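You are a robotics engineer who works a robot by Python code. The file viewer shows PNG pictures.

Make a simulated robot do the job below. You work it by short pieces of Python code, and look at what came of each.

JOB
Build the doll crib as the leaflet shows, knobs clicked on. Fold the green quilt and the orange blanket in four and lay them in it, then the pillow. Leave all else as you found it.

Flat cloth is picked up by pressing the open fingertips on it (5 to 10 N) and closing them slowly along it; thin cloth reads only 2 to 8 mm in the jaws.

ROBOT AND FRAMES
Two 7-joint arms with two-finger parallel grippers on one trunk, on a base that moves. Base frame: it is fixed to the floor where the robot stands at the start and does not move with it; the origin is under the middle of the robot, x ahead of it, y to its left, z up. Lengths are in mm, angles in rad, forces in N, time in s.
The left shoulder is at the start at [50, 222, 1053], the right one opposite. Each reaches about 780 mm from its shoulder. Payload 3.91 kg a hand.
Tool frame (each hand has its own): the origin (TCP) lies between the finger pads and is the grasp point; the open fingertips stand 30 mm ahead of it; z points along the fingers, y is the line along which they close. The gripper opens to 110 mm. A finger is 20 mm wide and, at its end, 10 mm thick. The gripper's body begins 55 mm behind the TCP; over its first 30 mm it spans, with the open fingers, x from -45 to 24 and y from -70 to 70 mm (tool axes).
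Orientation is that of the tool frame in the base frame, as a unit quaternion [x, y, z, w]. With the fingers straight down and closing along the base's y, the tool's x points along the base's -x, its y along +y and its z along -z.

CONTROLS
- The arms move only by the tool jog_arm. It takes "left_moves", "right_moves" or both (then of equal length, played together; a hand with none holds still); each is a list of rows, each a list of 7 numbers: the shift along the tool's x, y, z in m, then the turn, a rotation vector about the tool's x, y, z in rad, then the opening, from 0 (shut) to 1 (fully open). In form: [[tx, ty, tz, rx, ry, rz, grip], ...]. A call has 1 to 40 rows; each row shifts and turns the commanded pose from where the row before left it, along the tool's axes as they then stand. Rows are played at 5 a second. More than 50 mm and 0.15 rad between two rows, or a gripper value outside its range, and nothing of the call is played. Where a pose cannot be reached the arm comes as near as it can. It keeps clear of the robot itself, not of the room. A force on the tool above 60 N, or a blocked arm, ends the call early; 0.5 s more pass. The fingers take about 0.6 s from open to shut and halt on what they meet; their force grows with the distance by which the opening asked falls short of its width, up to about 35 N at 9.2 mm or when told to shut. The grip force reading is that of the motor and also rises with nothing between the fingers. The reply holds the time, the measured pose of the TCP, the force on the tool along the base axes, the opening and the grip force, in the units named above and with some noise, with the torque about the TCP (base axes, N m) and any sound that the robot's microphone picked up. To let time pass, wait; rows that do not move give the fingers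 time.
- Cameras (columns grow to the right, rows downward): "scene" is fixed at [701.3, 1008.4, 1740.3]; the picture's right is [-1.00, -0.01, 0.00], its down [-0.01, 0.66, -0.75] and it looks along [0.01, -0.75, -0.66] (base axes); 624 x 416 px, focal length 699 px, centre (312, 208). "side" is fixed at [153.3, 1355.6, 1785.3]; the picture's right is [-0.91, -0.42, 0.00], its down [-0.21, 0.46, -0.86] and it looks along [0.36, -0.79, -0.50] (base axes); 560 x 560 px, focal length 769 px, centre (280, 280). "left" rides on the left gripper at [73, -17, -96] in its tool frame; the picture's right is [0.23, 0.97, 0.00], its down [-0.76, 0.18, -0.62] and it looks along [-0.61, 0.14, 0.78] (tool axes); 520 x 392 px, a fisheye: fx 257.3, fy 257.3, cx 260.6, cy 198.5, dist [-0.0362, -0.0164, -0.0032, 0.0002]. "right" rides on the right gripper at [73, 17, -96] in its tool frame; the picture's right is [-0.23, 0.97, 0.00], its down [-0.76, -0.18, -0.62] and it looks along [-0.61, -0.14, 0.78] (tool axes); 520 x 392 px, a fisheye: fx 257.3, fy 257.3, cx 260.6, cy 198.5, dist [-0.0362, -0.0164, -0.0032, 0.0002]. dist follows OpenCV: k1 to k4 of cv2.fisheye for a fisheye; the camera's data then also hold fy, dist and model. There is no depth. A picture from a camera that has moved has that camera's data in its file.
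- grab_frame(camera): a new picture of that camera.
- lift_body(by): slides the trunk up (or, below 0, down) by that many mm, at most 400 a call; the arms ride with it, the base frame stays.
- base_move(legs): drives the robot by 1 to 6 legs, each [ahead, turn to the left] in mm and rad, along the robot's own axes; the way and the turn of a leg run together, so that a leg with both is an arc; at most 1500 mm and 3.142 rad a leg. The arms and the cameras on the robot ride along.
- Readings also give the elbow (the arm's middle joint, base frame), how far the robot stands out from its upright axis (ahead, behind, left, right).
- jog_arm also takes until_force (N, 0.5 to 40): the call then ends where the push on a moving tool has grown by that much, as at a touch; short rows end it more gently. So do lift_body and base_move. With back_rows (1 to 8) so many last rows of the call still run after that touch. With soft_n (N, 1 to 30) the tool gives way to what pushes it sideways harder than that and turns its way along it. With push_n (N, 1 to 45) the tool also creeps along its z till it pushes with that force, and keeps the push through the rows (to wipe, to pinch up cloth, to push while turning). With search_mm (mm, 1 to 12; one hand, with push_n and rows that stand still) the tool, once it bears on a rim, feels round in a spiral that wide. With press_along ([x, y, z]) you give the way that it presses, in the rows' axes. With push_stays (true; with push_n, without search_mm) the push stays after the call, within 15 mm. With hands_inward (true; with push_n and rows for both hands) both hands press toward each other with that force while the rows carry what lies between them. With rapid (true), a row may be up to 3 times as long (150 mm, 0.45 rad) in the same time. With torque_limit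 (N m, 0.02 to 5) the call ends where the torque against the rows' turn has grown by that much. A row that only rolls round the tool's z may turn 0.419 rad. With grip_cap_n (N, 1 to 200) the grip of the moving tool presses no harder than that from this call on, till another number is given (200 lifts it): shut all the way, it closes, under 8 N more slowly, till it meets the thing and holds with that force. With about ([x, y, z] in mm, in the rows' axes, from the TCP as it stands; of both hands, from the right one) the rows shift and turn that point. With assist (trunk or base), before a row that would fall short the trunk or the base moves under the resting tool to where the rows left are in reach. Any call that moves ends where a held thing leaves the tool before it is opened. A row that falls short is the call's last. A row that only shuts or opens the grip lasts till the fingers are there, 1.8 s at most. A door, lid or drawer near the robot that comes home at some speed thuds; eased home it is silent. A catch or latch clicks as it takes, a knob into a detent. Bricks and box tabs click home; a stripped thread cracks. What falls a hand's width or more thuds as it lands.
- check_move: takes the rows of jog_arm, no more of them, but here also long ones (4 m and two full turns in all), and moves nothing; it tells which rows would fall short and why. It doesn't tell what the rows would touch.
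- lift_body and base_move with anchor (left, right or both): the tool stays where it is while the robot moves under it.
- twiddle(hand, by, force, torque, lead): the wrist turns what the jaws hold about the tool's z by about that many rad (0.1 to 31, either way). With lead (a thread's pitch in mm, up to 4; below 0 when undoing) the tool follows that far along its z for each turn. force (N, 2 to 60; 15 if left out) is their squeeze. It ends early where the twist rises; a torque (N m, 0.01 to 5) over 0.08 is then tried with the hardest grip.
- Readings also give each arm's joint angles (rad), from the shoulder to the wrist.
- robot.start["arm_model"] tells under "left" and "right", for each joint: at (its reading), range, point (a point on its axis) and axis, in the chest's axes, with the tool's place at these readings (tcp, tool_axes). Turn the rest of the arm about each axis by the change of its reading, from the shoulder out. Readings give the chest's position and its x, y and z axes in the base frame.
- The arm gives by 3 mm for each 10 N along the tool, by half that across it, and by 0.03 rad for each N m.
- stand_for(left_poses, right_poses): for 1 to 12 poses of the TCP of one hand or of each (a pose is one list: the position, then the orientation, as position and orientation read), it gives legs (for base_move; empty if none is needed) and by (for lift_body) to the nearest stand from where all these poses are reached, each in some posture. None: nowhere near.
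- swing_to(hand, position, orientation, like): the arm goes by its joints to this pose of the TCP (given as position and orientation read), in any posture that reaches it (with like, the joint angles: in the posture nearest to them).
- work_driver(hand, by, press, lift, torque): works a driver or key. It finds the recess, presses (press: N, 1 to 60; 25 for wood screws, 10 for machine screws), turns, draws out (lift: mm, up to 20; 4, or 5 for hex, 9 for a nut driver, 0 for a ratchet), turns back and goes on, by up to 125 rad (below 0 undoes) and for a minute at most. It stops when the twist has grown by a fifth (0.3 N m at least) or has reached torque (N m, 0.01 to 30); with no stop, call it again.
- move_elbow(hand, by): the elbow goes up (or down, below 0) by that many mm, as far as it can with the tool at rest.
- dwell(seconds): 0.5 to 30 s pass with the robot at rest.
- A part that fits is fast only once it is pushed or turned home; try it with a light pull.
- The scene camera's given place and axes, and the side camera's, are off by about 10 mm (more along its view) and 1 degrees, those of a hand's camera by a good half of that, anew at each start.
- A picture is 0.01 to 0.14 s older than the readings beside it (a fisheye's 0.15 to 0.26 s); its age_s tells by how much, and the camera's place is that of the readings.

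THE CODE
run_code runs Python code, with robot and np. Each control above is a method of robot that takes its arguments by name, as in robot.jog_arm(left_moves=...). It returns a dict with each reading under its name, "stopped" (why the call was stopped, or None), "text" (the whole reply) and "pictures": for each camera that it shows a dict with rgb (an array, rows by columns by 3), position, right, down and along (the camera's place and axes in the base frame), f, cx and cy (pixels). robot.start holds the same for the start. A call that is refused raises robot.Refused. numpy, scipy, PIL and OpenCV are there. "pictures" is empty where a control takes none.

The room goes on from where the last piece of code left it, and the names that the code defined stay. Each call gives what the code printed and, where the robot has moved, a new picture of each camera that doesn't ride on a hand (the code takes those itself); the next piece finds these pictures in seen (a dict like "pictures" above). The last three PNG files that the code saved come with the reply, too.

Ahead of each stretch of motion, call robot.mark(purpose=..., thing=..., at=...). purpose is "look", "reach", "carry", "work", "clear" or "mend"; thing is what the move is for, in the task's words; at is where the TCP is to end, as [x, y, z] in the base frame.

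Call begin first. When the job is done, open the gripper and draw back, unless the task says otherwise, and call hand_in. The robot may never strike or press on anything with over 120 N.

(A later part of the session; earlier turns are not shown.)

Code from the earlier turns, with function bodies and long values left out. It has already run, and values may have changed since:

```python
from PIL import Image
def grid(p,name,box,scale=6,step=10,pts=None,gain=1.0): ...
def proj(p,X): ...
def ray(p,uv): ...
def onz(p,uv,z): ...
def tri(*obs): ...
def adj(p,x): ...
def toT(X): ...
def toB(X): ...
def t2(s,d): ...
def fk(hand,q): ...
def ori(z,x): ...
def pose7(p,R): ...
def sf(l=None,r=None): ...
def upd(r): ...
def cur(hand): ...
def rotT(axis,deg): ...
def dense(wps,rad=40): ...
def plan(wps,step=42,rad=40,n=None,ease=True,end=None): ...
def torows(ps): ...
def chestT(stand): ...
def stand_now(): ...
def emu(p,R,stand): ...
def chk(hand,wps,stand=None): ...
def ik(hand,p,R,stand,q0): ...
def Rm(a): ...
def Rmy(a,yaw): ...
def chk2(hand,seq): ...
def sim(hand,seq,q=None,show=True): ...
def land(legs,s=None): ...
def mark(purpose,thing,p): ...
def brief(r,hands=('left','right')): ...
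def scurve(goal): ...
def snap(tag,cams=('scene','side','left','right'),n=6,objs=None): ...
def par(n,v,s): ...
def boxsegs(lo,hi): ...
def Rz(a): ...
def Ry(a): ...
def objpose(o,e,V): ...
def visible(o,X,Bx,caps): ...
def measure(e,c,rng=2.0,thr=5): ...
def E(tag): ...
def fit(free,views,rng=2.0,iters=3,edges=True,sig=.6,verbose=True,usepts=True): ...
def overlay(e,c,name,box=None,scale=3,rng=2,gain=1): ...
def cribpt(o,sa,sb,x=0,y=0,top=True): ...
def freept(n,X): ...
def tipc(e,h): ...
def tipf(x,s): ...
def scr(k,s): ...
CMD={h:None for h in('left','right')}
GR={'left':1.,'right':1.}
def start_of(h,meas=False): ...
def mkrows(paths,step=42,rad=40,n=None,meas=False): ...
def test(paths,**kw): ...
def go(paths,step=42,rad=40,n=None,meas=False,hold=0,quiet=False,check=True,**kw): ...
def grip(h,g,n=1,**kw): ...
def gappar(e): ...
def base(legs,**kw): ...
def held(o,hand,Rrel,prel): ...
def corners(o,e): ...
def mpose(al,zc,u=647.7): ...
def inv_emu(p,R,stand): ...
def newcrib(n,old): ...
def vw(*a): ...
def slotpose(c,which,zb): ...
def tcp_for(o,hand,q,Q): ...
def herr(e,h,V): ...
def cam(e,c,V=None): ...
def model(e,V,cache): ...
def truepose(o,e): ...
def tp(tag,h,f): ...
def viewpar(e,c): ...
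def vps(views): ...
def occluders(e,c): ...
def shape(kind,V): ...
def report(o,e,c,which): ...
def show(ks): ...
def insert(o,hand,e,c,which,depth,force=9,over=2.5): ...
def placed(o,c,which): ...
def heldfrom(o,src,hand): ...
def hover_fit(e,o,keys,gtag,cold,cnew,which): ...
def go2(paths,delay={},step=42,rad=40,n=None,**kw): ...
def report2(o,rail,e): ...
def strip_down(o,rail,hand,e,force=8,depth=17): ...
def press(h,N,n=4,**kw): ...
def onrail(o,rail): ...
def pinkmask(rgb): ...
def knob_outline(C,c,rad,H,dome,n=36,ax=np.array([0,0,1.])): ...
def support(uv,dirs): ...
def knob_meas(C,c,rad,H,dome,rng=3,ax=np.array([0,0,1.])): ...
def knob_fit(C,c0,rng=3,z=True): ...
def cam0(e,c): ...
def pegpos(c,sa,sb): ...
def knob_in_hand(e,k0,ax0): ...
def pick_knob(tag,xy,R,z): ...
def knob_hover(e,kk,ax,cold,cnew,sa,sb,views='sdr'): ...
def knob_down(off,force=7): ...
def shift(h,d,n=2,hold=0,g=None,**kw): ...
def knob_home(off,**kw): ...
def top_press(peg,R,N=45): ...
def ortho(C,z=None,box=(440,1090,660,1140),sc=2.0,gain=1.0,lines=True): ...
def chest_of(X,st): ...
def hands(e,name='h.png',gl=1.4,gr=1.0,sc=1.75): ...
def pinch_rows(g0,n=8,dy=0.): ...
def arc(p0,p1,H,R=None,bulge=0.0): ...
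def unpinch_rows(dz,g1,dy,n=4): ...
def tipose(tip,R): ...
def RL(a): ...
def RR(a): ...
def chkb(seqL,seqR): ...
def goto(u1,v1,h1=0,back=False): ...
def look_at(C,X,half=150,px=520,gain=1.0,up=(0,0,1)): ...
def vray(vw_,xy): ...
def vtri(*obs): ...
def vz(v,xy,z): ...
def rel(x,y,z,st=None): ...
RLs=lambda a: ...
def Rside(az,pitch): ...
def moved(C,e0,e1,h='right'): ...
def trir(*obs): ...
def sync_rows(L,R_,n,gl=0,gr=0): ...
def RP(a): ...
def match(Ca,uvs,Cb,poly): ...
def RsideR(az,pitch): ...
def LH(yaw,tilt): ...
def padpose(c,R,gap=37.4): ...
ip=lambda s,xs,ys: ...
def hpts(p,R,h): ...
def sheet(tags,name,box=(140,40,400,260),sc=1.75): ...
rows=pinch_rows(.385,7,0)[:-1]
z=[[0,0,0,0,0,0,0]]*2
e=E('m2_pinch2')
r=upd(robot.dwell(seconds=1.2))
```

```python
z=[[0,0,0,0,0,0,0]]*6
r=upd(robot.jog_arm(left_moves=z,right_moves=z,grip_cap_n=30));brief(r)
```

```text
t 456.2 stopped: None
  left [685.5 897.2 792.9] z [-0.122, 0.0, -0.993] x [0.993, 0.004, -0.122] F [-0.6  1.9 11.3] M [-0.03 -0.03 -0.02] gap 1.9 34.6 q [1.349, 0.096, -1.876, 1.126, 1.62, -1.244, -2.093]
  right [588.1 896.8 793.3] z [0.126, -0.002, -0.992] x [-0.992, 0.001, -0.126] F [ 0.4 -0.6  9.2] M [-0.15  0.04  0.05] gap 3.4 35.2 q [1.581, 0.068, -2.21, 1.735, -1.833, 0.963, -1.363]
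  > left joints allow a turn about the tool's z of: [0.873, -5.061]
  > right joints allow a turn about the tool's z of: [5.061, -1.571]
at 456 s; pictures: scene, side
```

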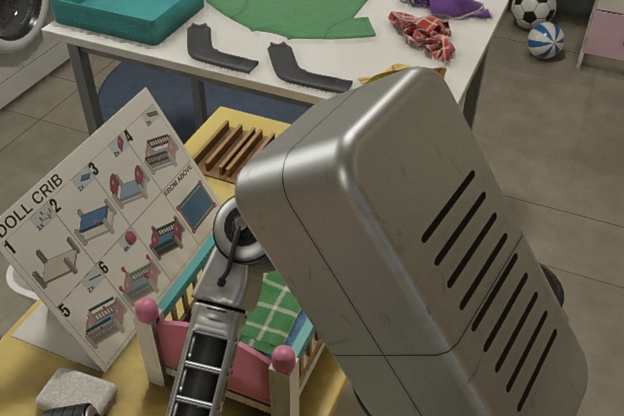

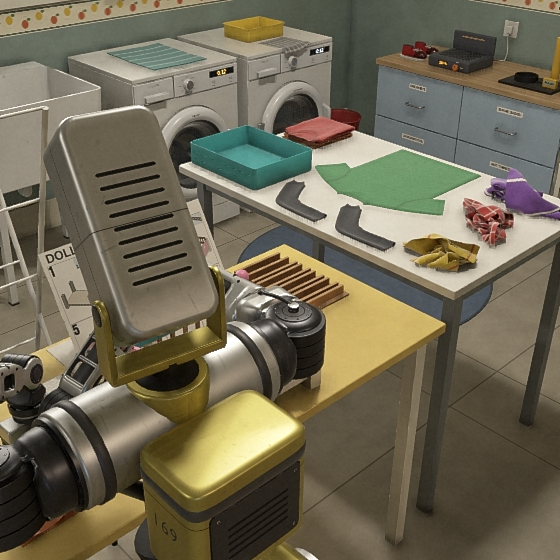

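```python
for h in('left','right'):
    p,R=cur(h);CMD[h]=(p-np.array([0,0,3.]),R)
PL=[(*tipose((683,897.3,808),RL(7)),0)];PR=[(*tipose((591,896.3,808),RR(7)),0)]
mark('work','orange blanket, second fold',PL[-1][0])
r=go({'left':PL,'right':PR},n=4,hold=1)
snap('m2_lift',cams=('left','right'));e=E('m2_lift');hands(e,'h.png',gl=1.5,gr=1.3)
grid(e['pics']['right'],'b.png',(150,50,370,210),scale=5,gain=1.5)
```

```text
t 457.5 stopped: None
  left [686.2 897.8 837.7] z [-0.126, -0.002, -0.992] x [0.992, -0.007, -0.126] F [-1.9 -0.3  1.1] M [ 0.   -0.09 -0.16] gap 1.9 35.3 q [1.426, 0.14, -1.826, 1.223, 1.642, -1.319, -2.061]
  right [587.2 895.4 836.7] z [0.123, 0.004, -0.992] x [-0.992, 0.001, -0.123] F [ 0.8 -0.  -0.3] M [-0.    0.03 -0.05] gap 3.4 34.2 q [1.676, 0.113, -2.147, 1.824, -1.756, 1.014, -1.381]
  > left joints allow a turn about the tool's z of: [0.873, -5.061]
  > right joints allow a turn about the tool's z of: [5.061, -1.571]
at 458 s; pictures: scene, side, h.png, b.png
```

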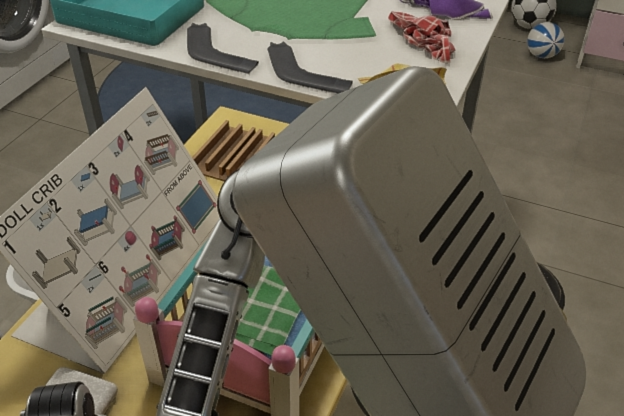

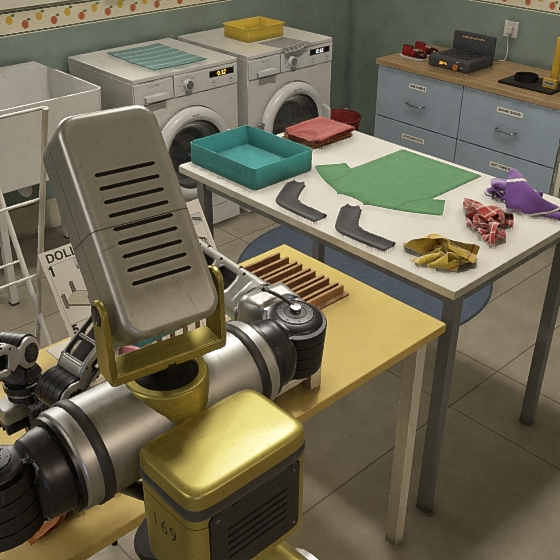

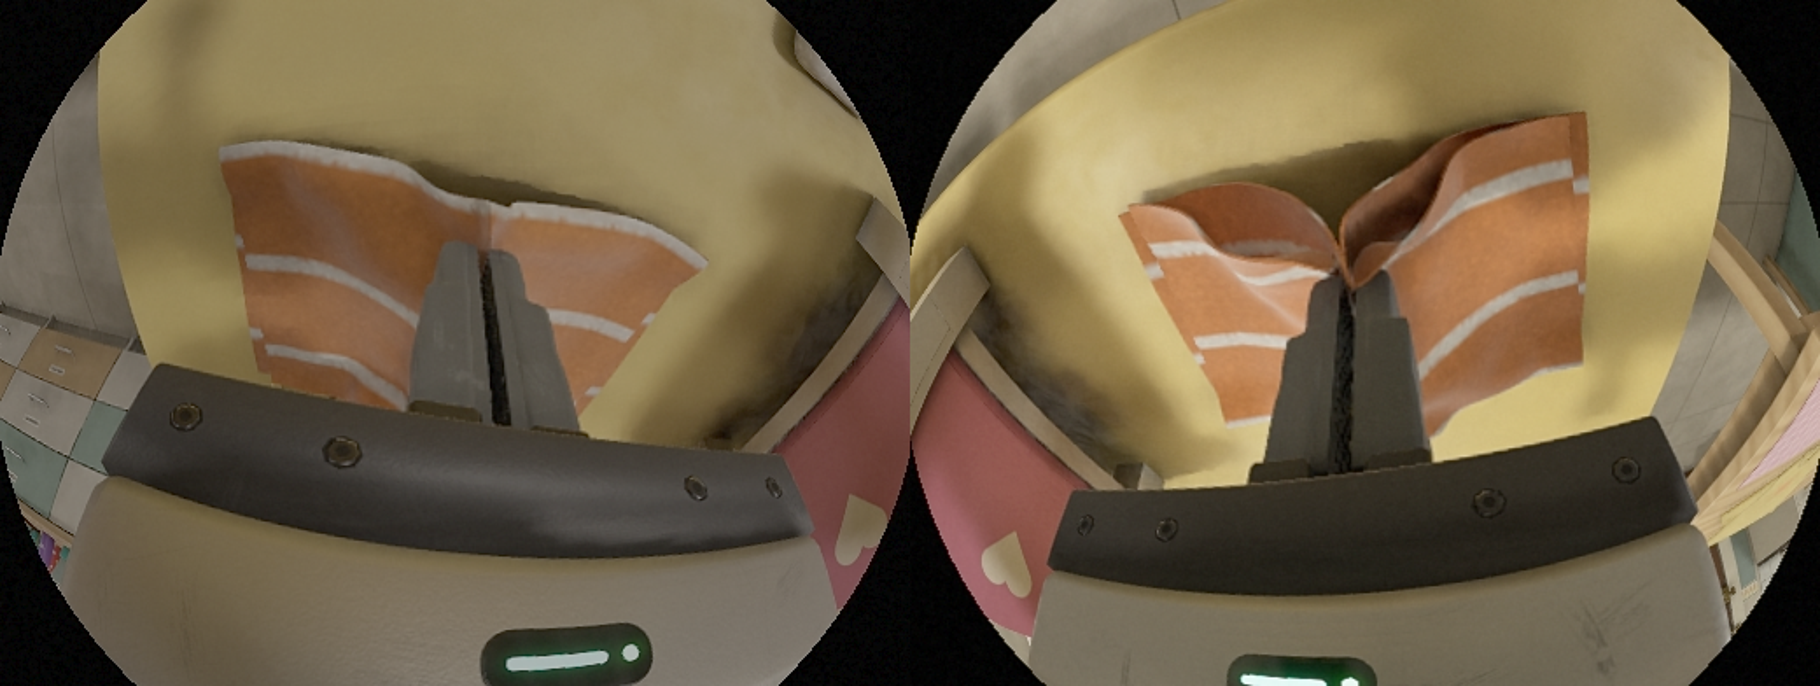

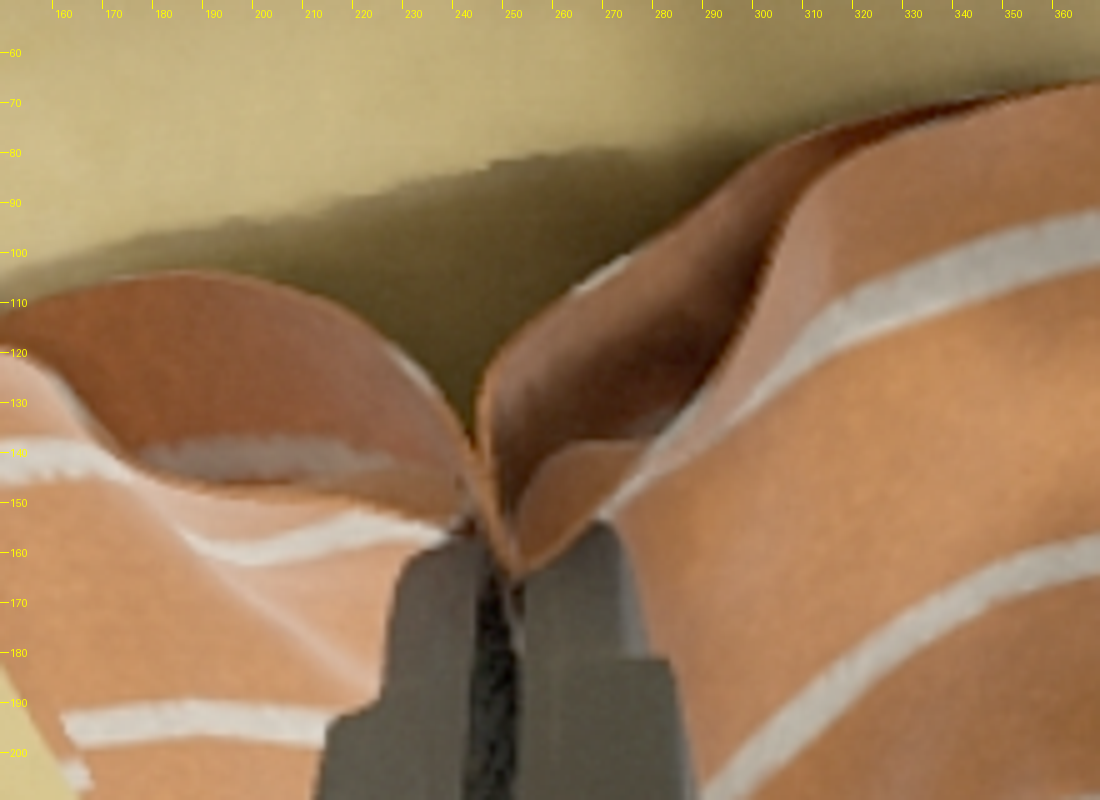

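```python
PL=[(*tipose((684,897.3,1098),RL(7)),0)];PR=[(*tipose((590,896.3,1098),RR(7)),0)]
mark('carry','orange blanket',PL[-1][0])
r=go({'left':PL,'right':PR},step=26,hold=2)
snap('m2_up');e=E('m2_up');hands(e,'h.png',gl=1.5,gr=1.3)
sheet(['q2_up','m2_up'],'a.png',box=(140,0,400,220),sc=2.6)
```

```text
t 460.6 stopped: None
  left [ 686.9  897.6 1127.9] z [-0.128, -0.002, -0.992] x [0.992, -0.007, -0.128] F [-2.6  0.6  2.2] M [ 0.01 -0.04 -0.19] gap 1.9 34.6 q [1.915, 0.138, -1.55, 1.164, 1.977, -1.822, -2.056]
  right [ 586.4  894.1 1127.1] z [0.123, 0.006, -0.992] x [-0.992, 0.001, -0.123] F [ 2.5 -0.4 -0.3] M [ 0.02 -0.07 -0.15] gap 3.4 34.5 q [2.169, 0.274, -1.663, 1.791, -1.117, 1.51, -1.669]
  > left joints allow a turn about the tool's z of: [0.873, -5.411]
  > right joints allow a turn about the tool's z of: [4.538, -1.396]
at 461 s; pictures: scene, side, h.png, a.png
```

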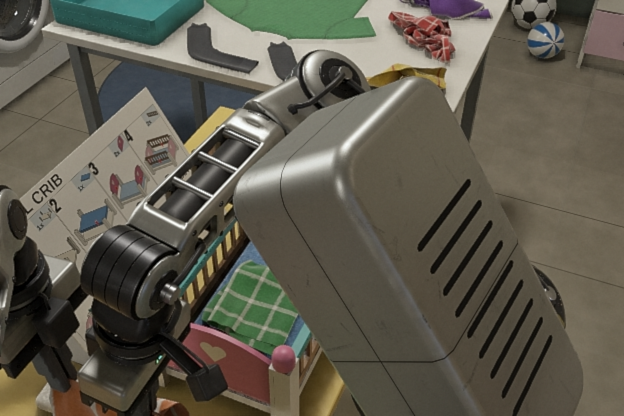

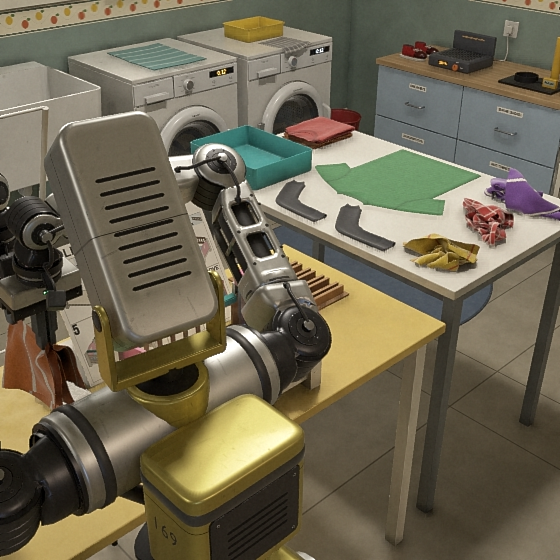

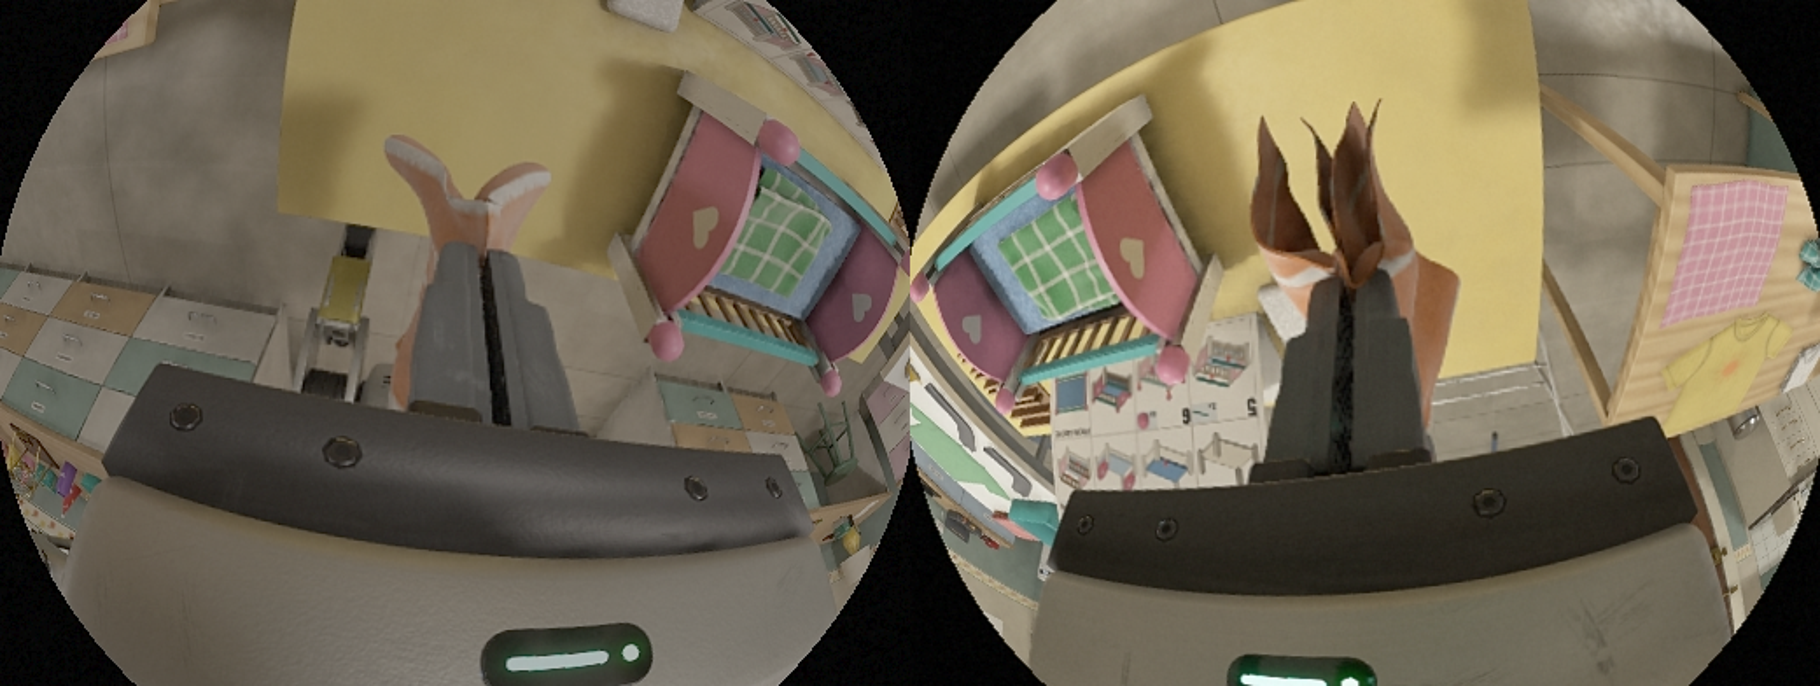

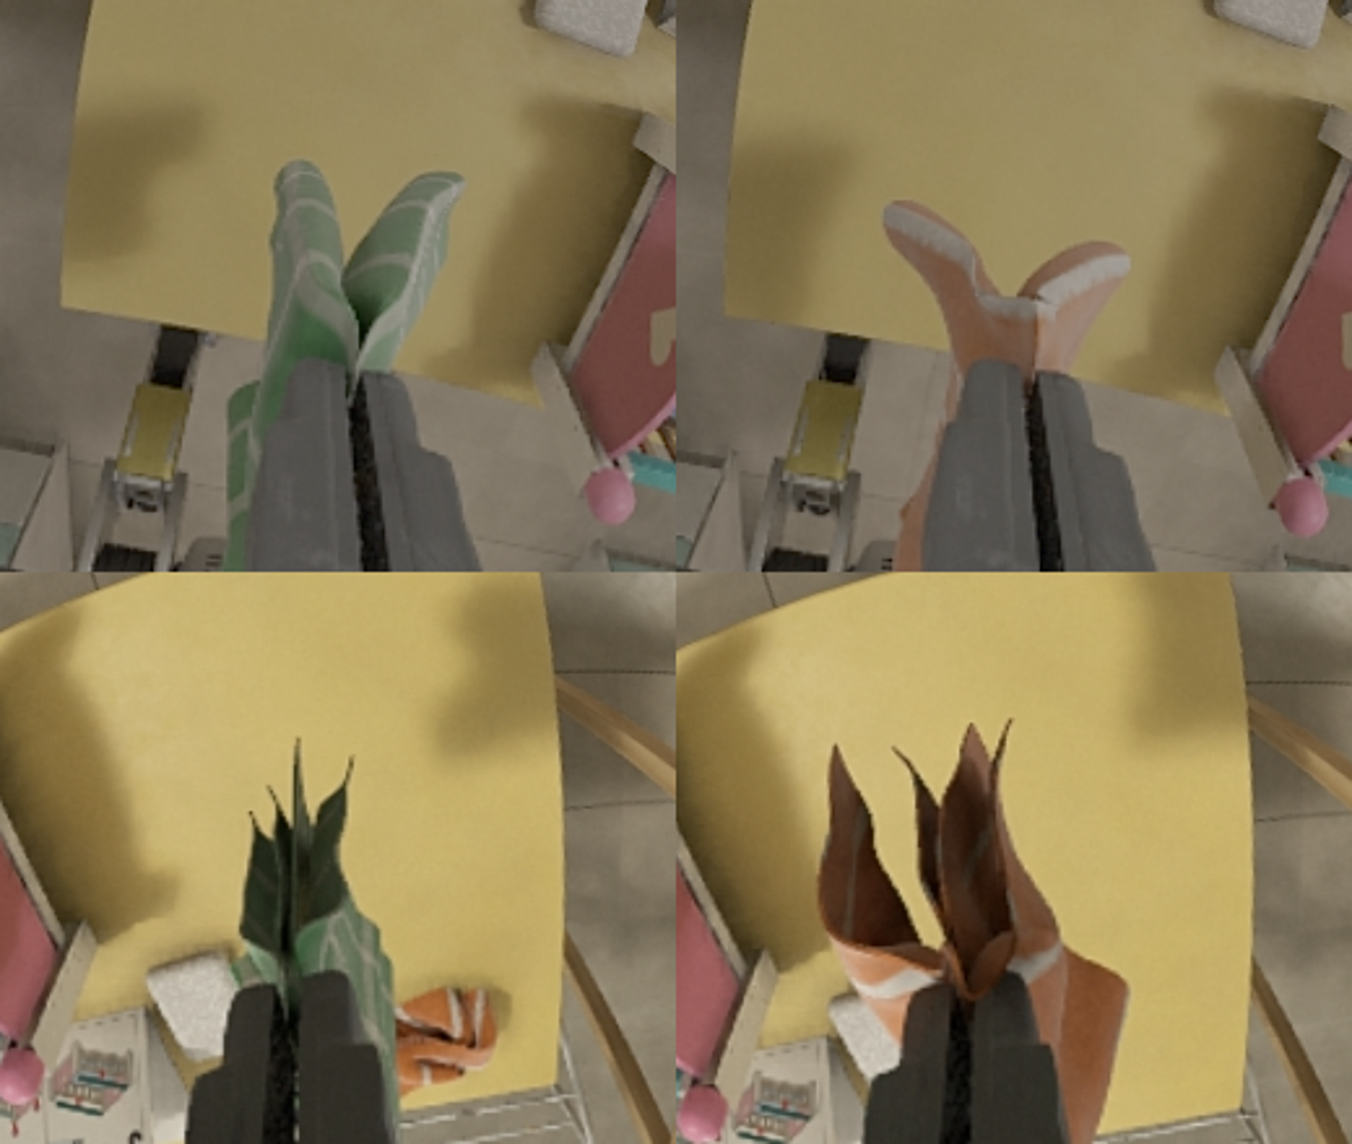

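```python
mark('carry','orange blanket',(704,556,1128))
r=goto(250,555)
print(stand_now())
r=upd(robot.dwell(seconds=1))
snap('m2_S2');e=E('m2_S2');hands(e,'h.png',gl=1.5,gr=1.3)
```

```text
t 470.8 stopped: None
  left [ 717.3  547.5 1127.1] z [-0.127, 0.004, -0.992] x [0.992, -0.011, -0.127] F [-2.2  0.4  2.4] M [-0.    0.12  0.12] gap 1.9 34.8 q [1.913, 0.138, -1.55, 1.166, 1.972, -1.826, -2.047]
  right [ 617.   544.8 1126.4] z [0.124, 0.002, -0.992] x [-0.992, 0.005, -0.124] F [ 2.2 -0.3 -0.5] M [ 0.04 -0.07  0.04] gap 2.6 34.5 q [2.166, 0.272, -1.663, 1.789, -1.121, 1.511, -1.676]
[ 256.5  549.8   -1.2 1154.7]
(np.float64(256.54038665795264), np.float64(549.7993179455465), np.float64(-1.2156068090471401), np.float64(1154.6999999999998))
at 472 s; pictures: scene, side, h.png
```

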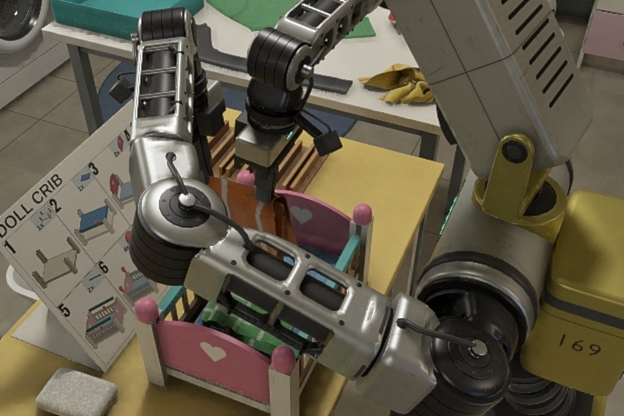

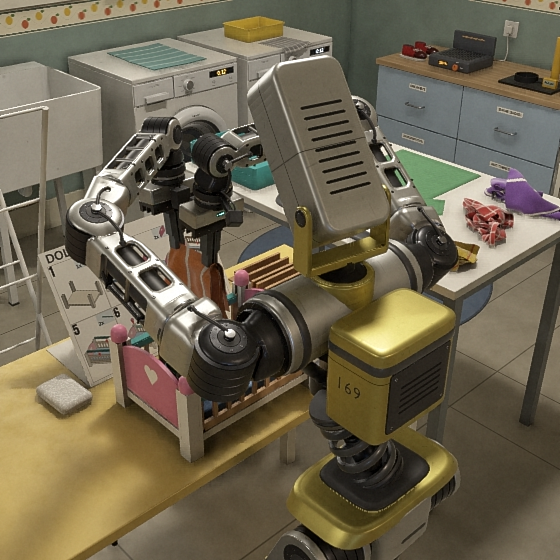

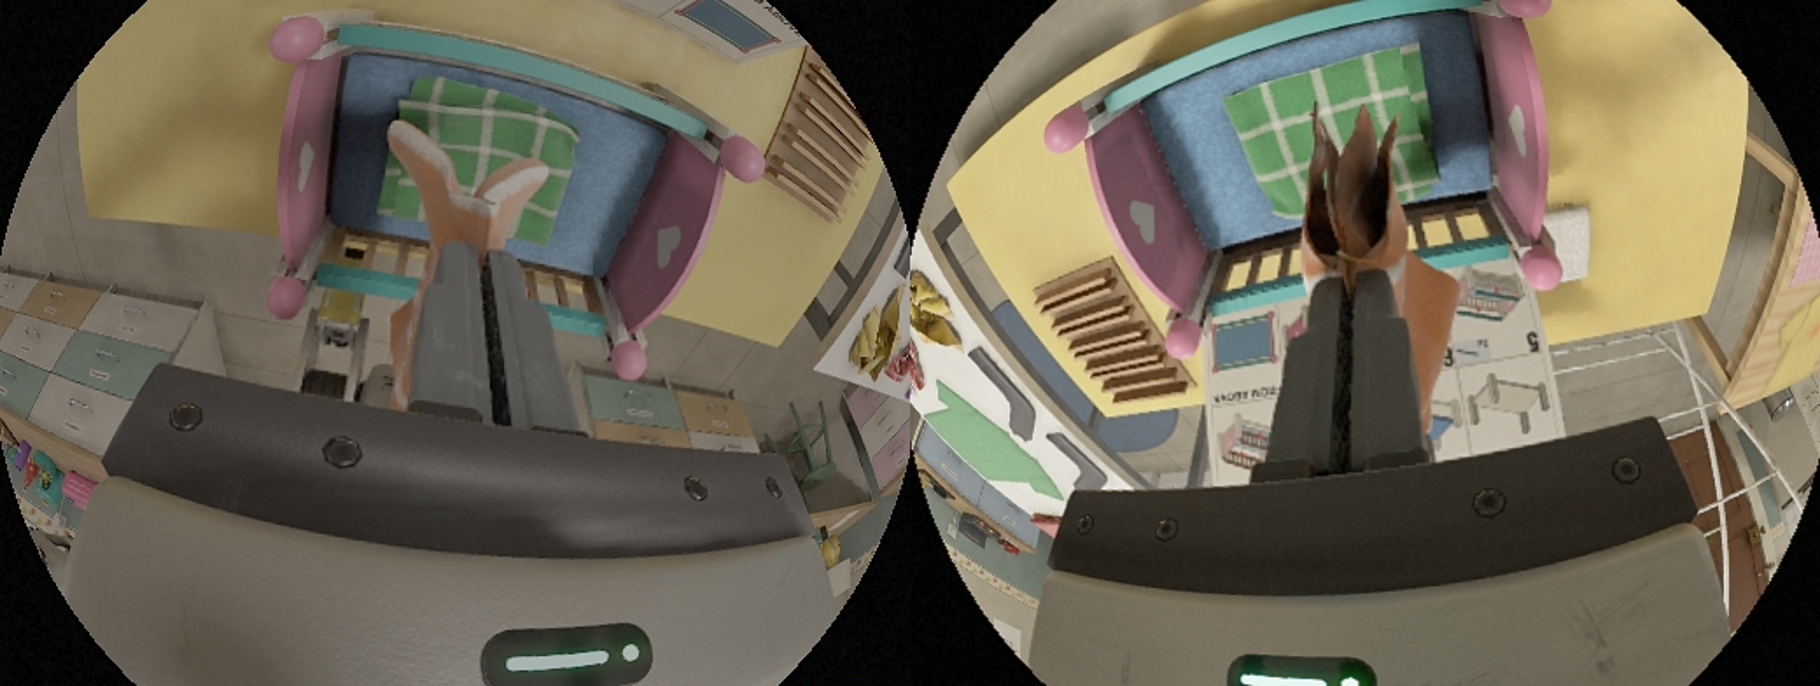

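```python
e=E('m2_S2');CL=cam(e,'left');CR=cam(e,'right');CS=cam(e,'side');CC=cam(e,'scene')
k=1.75
for a,b in [((296,38),(1542,268)),((742,160),(1184,339)),((286,298),(1523,-5)),((628,359),(1065,131))]:
    print(trir((CL,(a[0]/k-.2,a[1]/k-.2)),(CR,((b[0]-910)/k-.2,b[1]/k-.2))))
grid(e['pics']['right'],'a.png',(200,40,330,250),scale=4.5,gain=1.7)
grid(e['pics']['left'],'b.png',(205,55,335,250),scale=4.5,gain=1.6)
a=e['pics']['side']['rgb'][215:325,150:250];b=e['pics']['scene']['rgb'][160:270,195:305]
a=np.clip(255*(np.concatenate([a,b],1)/255.)**(1/1.4),0,255).astype(np.uint8);Image.fromarray(a).resize((a.shape[1]*8,a.shape[0]*8),Image.BICUBIC).save('c.png')
```

```text
(array([758.2, 670.8, 931.6]), [0.7, 0.7])
(array([757.5, 353.8, 933. ]), [0.7, 0.7])
(array([538.9, 670.9, 930.4]), [0.6, 0.6])
(array([539.7, 353. , 932. ]), [1.5, 1.5])
at 472 s; pictures: a.png, b.png, c.png
```

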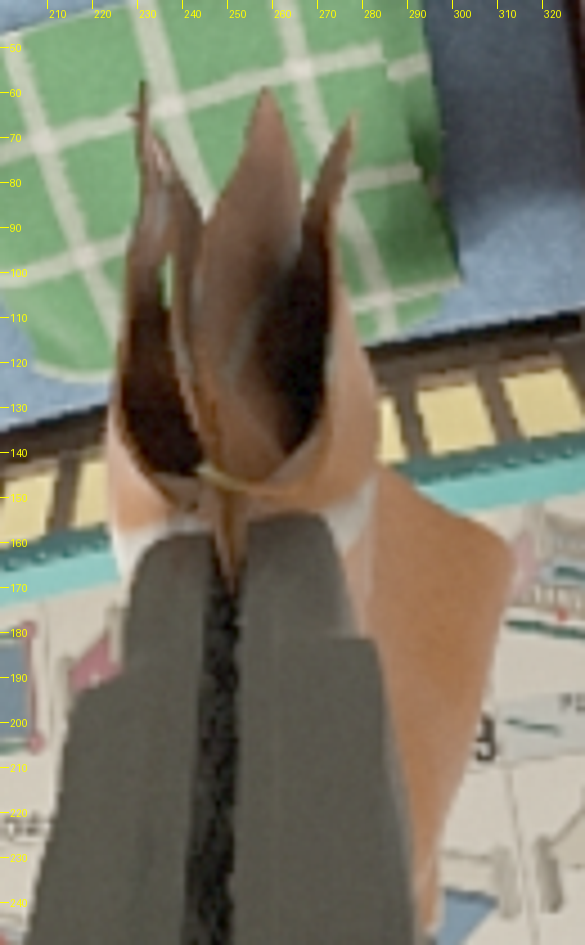

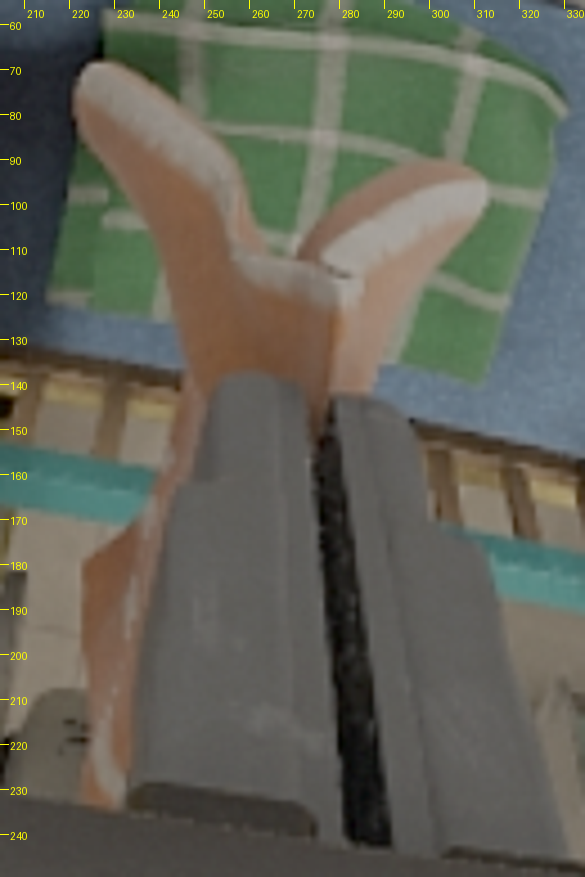

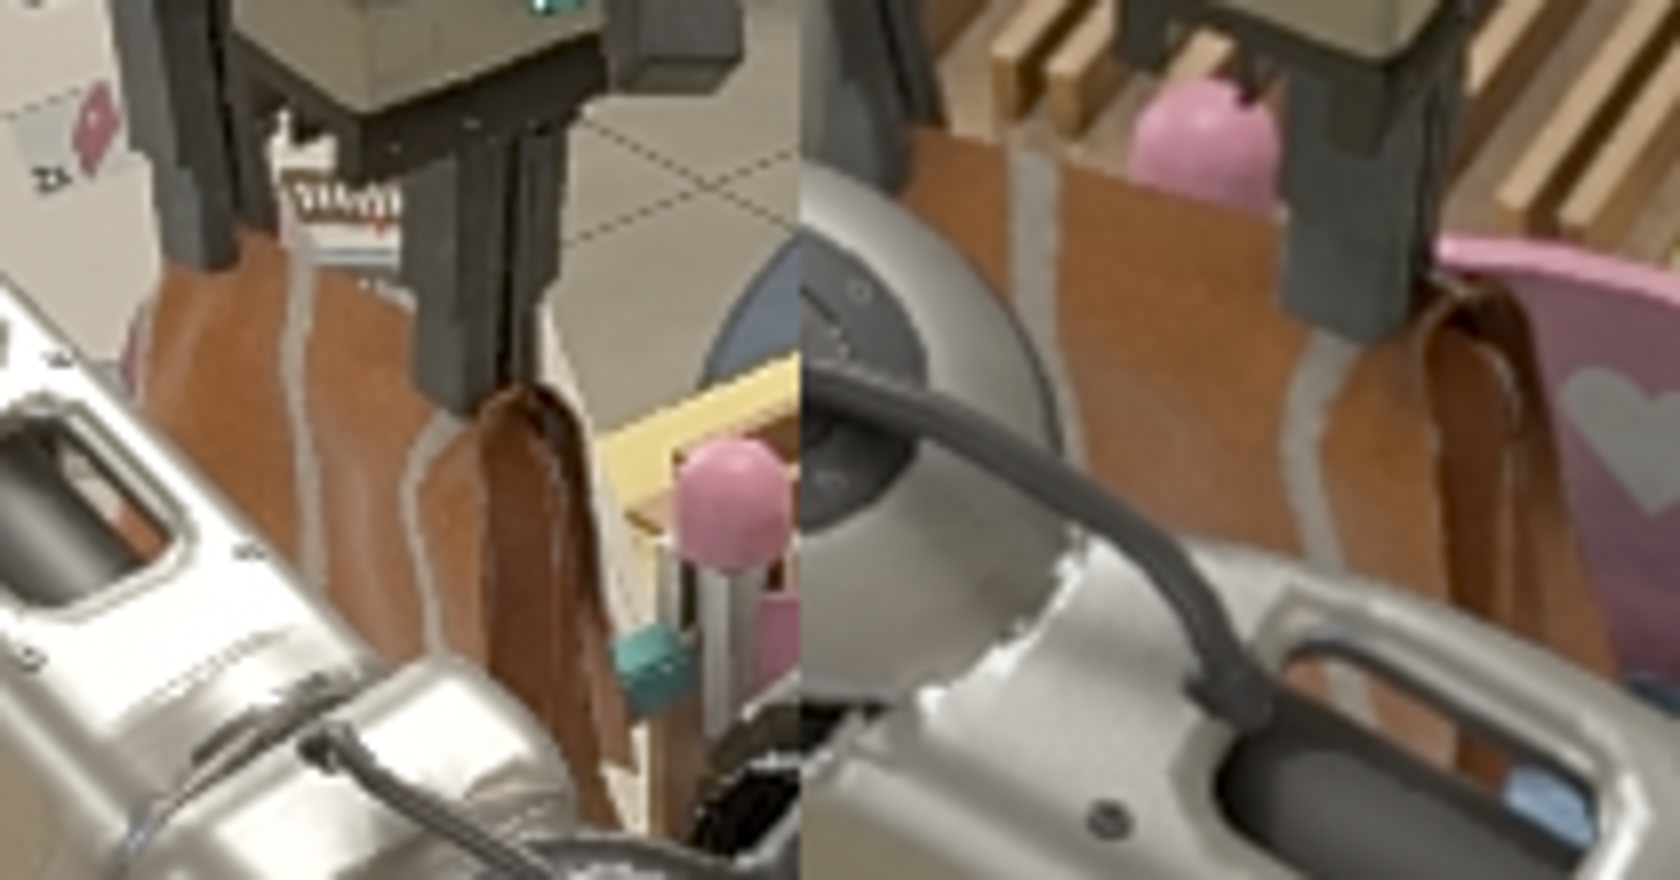

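```python
print(trir((CL,(224,72)),(CR,(312,161))))
print(trir((CL,(223,181)),(CR,(277,64))))
for z in(985,995):
    print(z,[onz(CR,uv,z).round(0) for uv in[(231,58),(229,65),(258,58),(277,64)]],[onz(CL,uv,z).round(0) for uv in[(224,72),(298,92),(312,97)]])
print(trir((CL,(279,117)),(CR,(0,0)))[0]*0, onz(CL,(279,117),1092))
e0=E('q2_S2');sheet(['q2_low','q2_mid','q2_down','q2_open'],'a.png',box=(110,0,410,260),sc=1.55)
box=(520,780,330,700)
Image.fromarray(np.concatenate([ortho(CL,z=840,box=box,sc=2.4,gain=1.4),ortho(CR,z=840,box=box,sc=2.4)],1)).save('b.png')
```

```text
(array([717.9, 592.8, 980.3]), [1.3, 1.3])
(array([593.4, 574.6, 992.7]), [1.7, 1.7])
985 [array([580., 535., 985.]), array([586., 532., 985.]), array([586., 558., 985.]), array([596., 573., 985.])] [array([719., 594., 985.]), array([715., 522., 985.]), array([713., 508., 985.])]
995 [array([578., 537., 995.]), array([584., 533., 995.]), array([584., 558., 995.]), array([593., 573., 995.])] [array([723., 593., 995.]), array([718., 525., 995.]), array([717., 511., 995.])]
[0. 0. 0.] [ 734.82  549.98 1092.  ]
at 472 s; pictures: a.png, b.png
```

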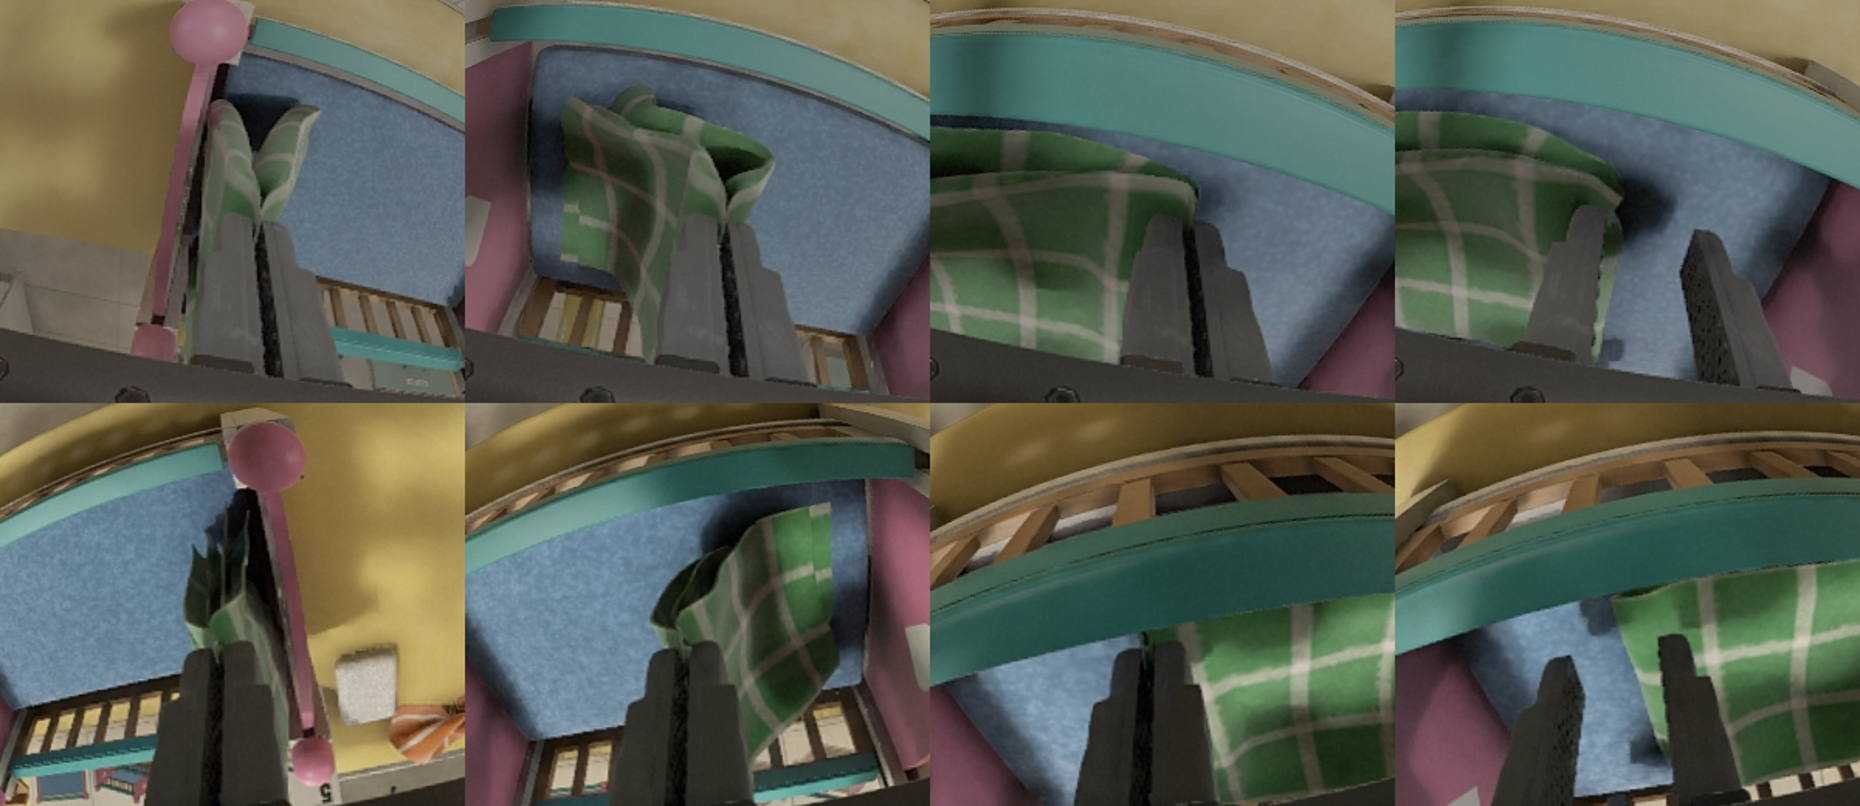

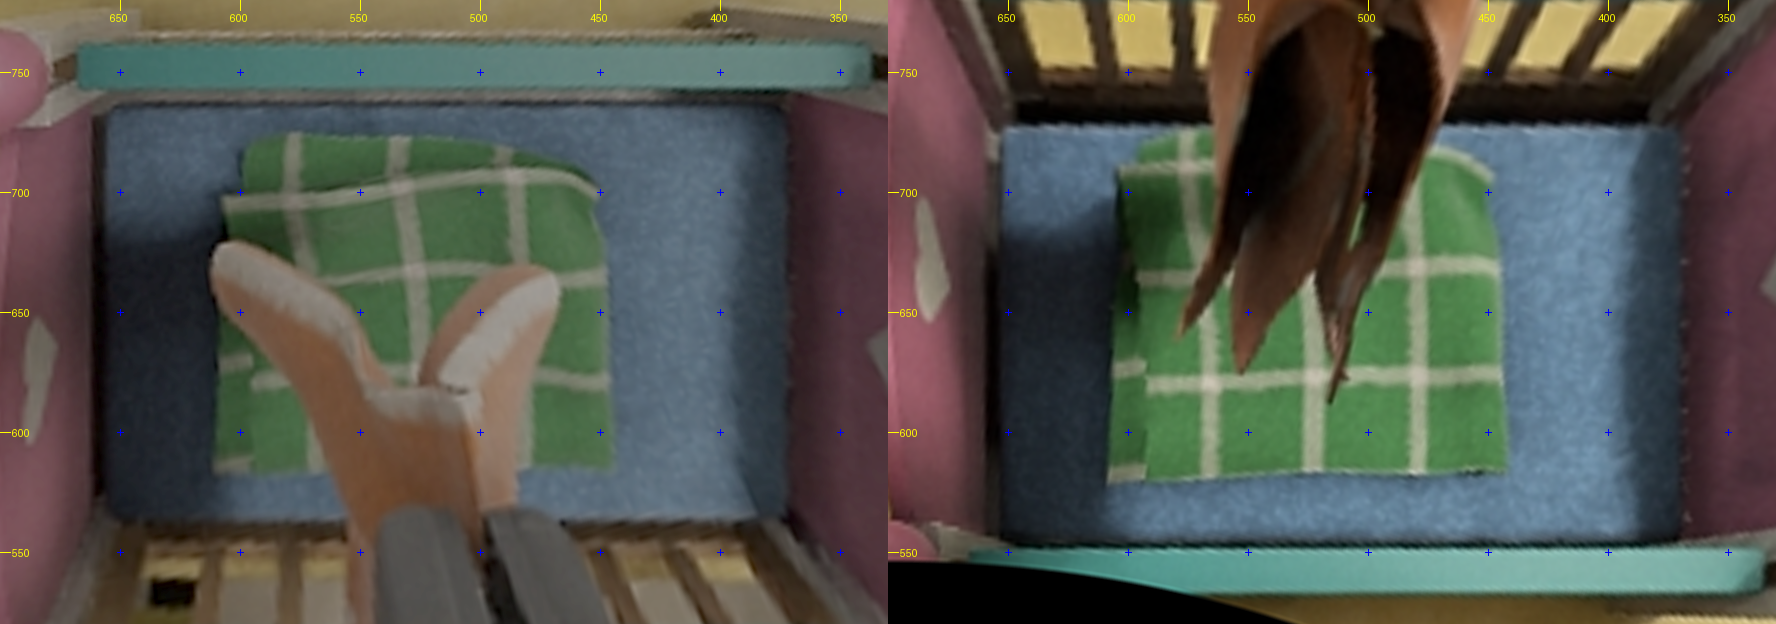

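```python
def pair(v,z,dz=10,g=0,un=611,uf=704):
    return (*tipose((uf,v+1.5,z-29.8+dz),RL(7)),g),(*tipose((un,v,z-29.8),RR(7)),g)
W=[(608,1088,4),(617,1055,8),(639,1014,10),(630,990,10),(590,965,10),(556,938,10)]
PL,PR=zip(*[pair(*w) for w in W])
mark('carry','orange blanket',pair(482,882)[0][0])
r=go({'left':list(PL),'right':list(PR)},step=16,rad=14,hold=1)
snap('m2_mid');e=E('m2_mid');hands(e,'h.png',gl=1.5,gr=1.3)
```

```text
t 476.7 stopped: None
  left [707.  556.7 947.6] z [-0.125, 0.004, -0.992] x [0.992, -0.002, -0.125] F [-2.3  1.1  2.1] M [-0.14  0.21  0.12] gap 1.9 35.0 q [1.606, 0.236, -1.684, 1.41, 1.737, -1.524, -1.962]
  right [607.2 555.7 937.9] z [0.126, 0.002, -0.992] x [-0.992, 0.005, -0.126] F [ 3.  -0.3  0.8] M [0.2  0.03 0.1 ] gap 2.6 34.7 q [1.909, 0.155, -1.984, 1.941, -1.501, 1.14, -1.433]
  > left joints allow a turn about the tool's z of: [1.047, -5.411]
  > right joints allow a turn about the tool's z of: [4.887, -1.571]
at 477 s; pictures: scene, side, h.png
```

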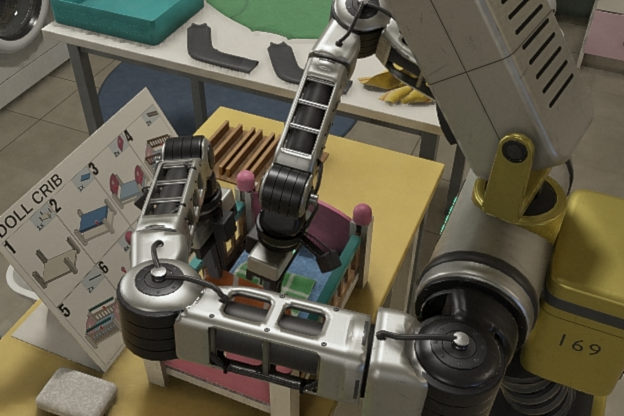

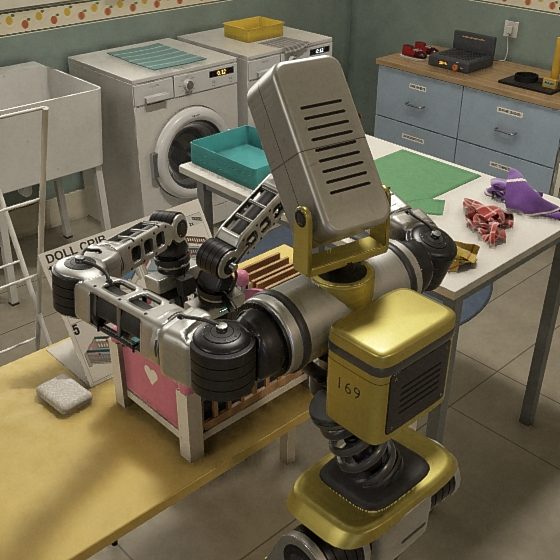

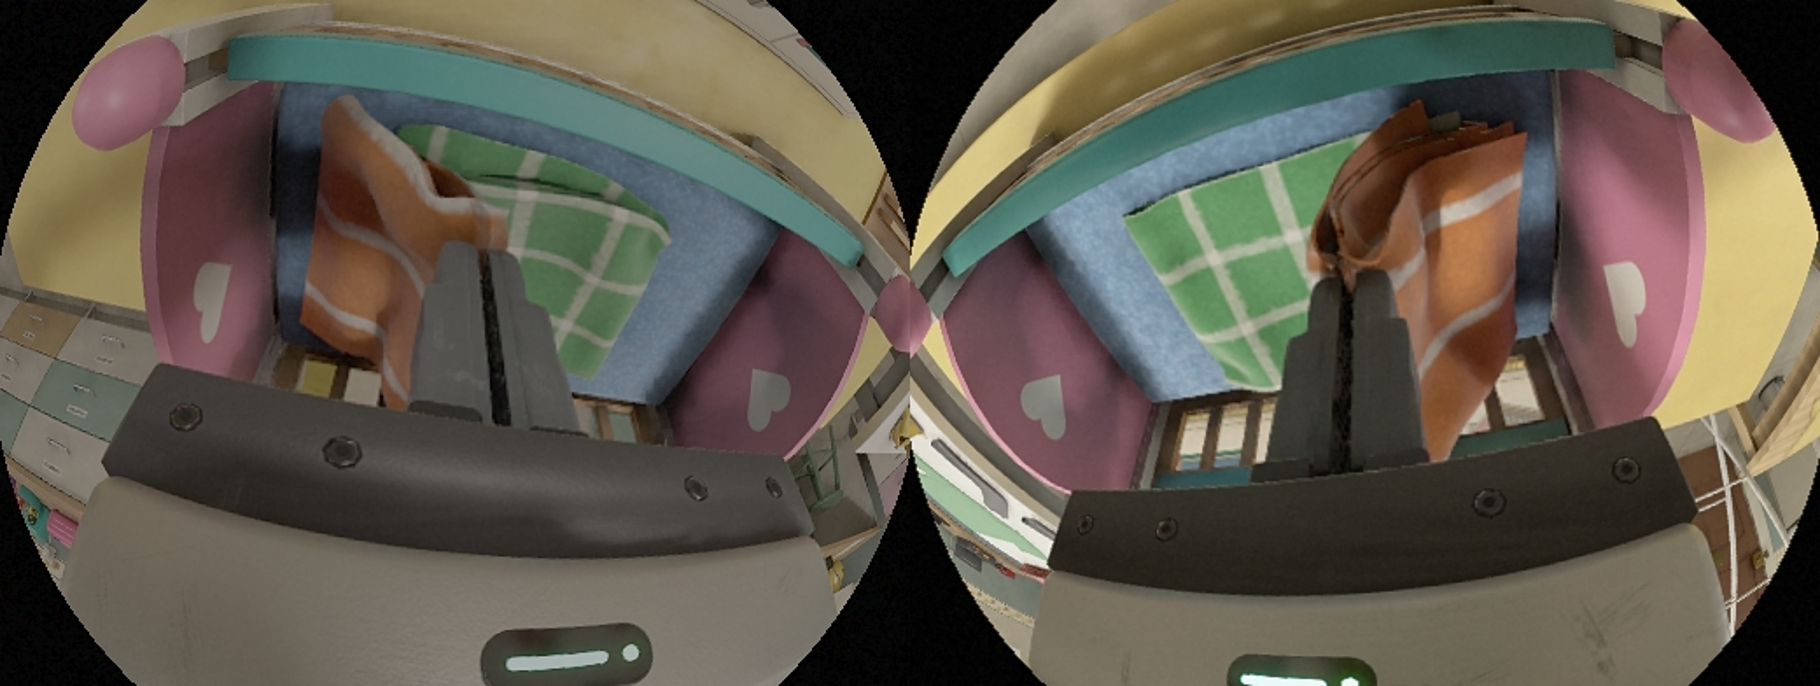

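```python
CL=cam(e,'left');CR=cam(e,'right')
grid(e['pics']['left'],'a.png',(165,40,315,200),scale=6,gain=1.7)
box=(530,770,420,680)
Image.fromarray(np.concatenate([ortho(CL,z=842,box=box,sc=3.2,gain=1.5),ortho(CR,z=838,box=box,sc=3.2,gain=1.3)],1)).save('b.png')
```

```text
at 477 s; pictures: a.png, b.png
```

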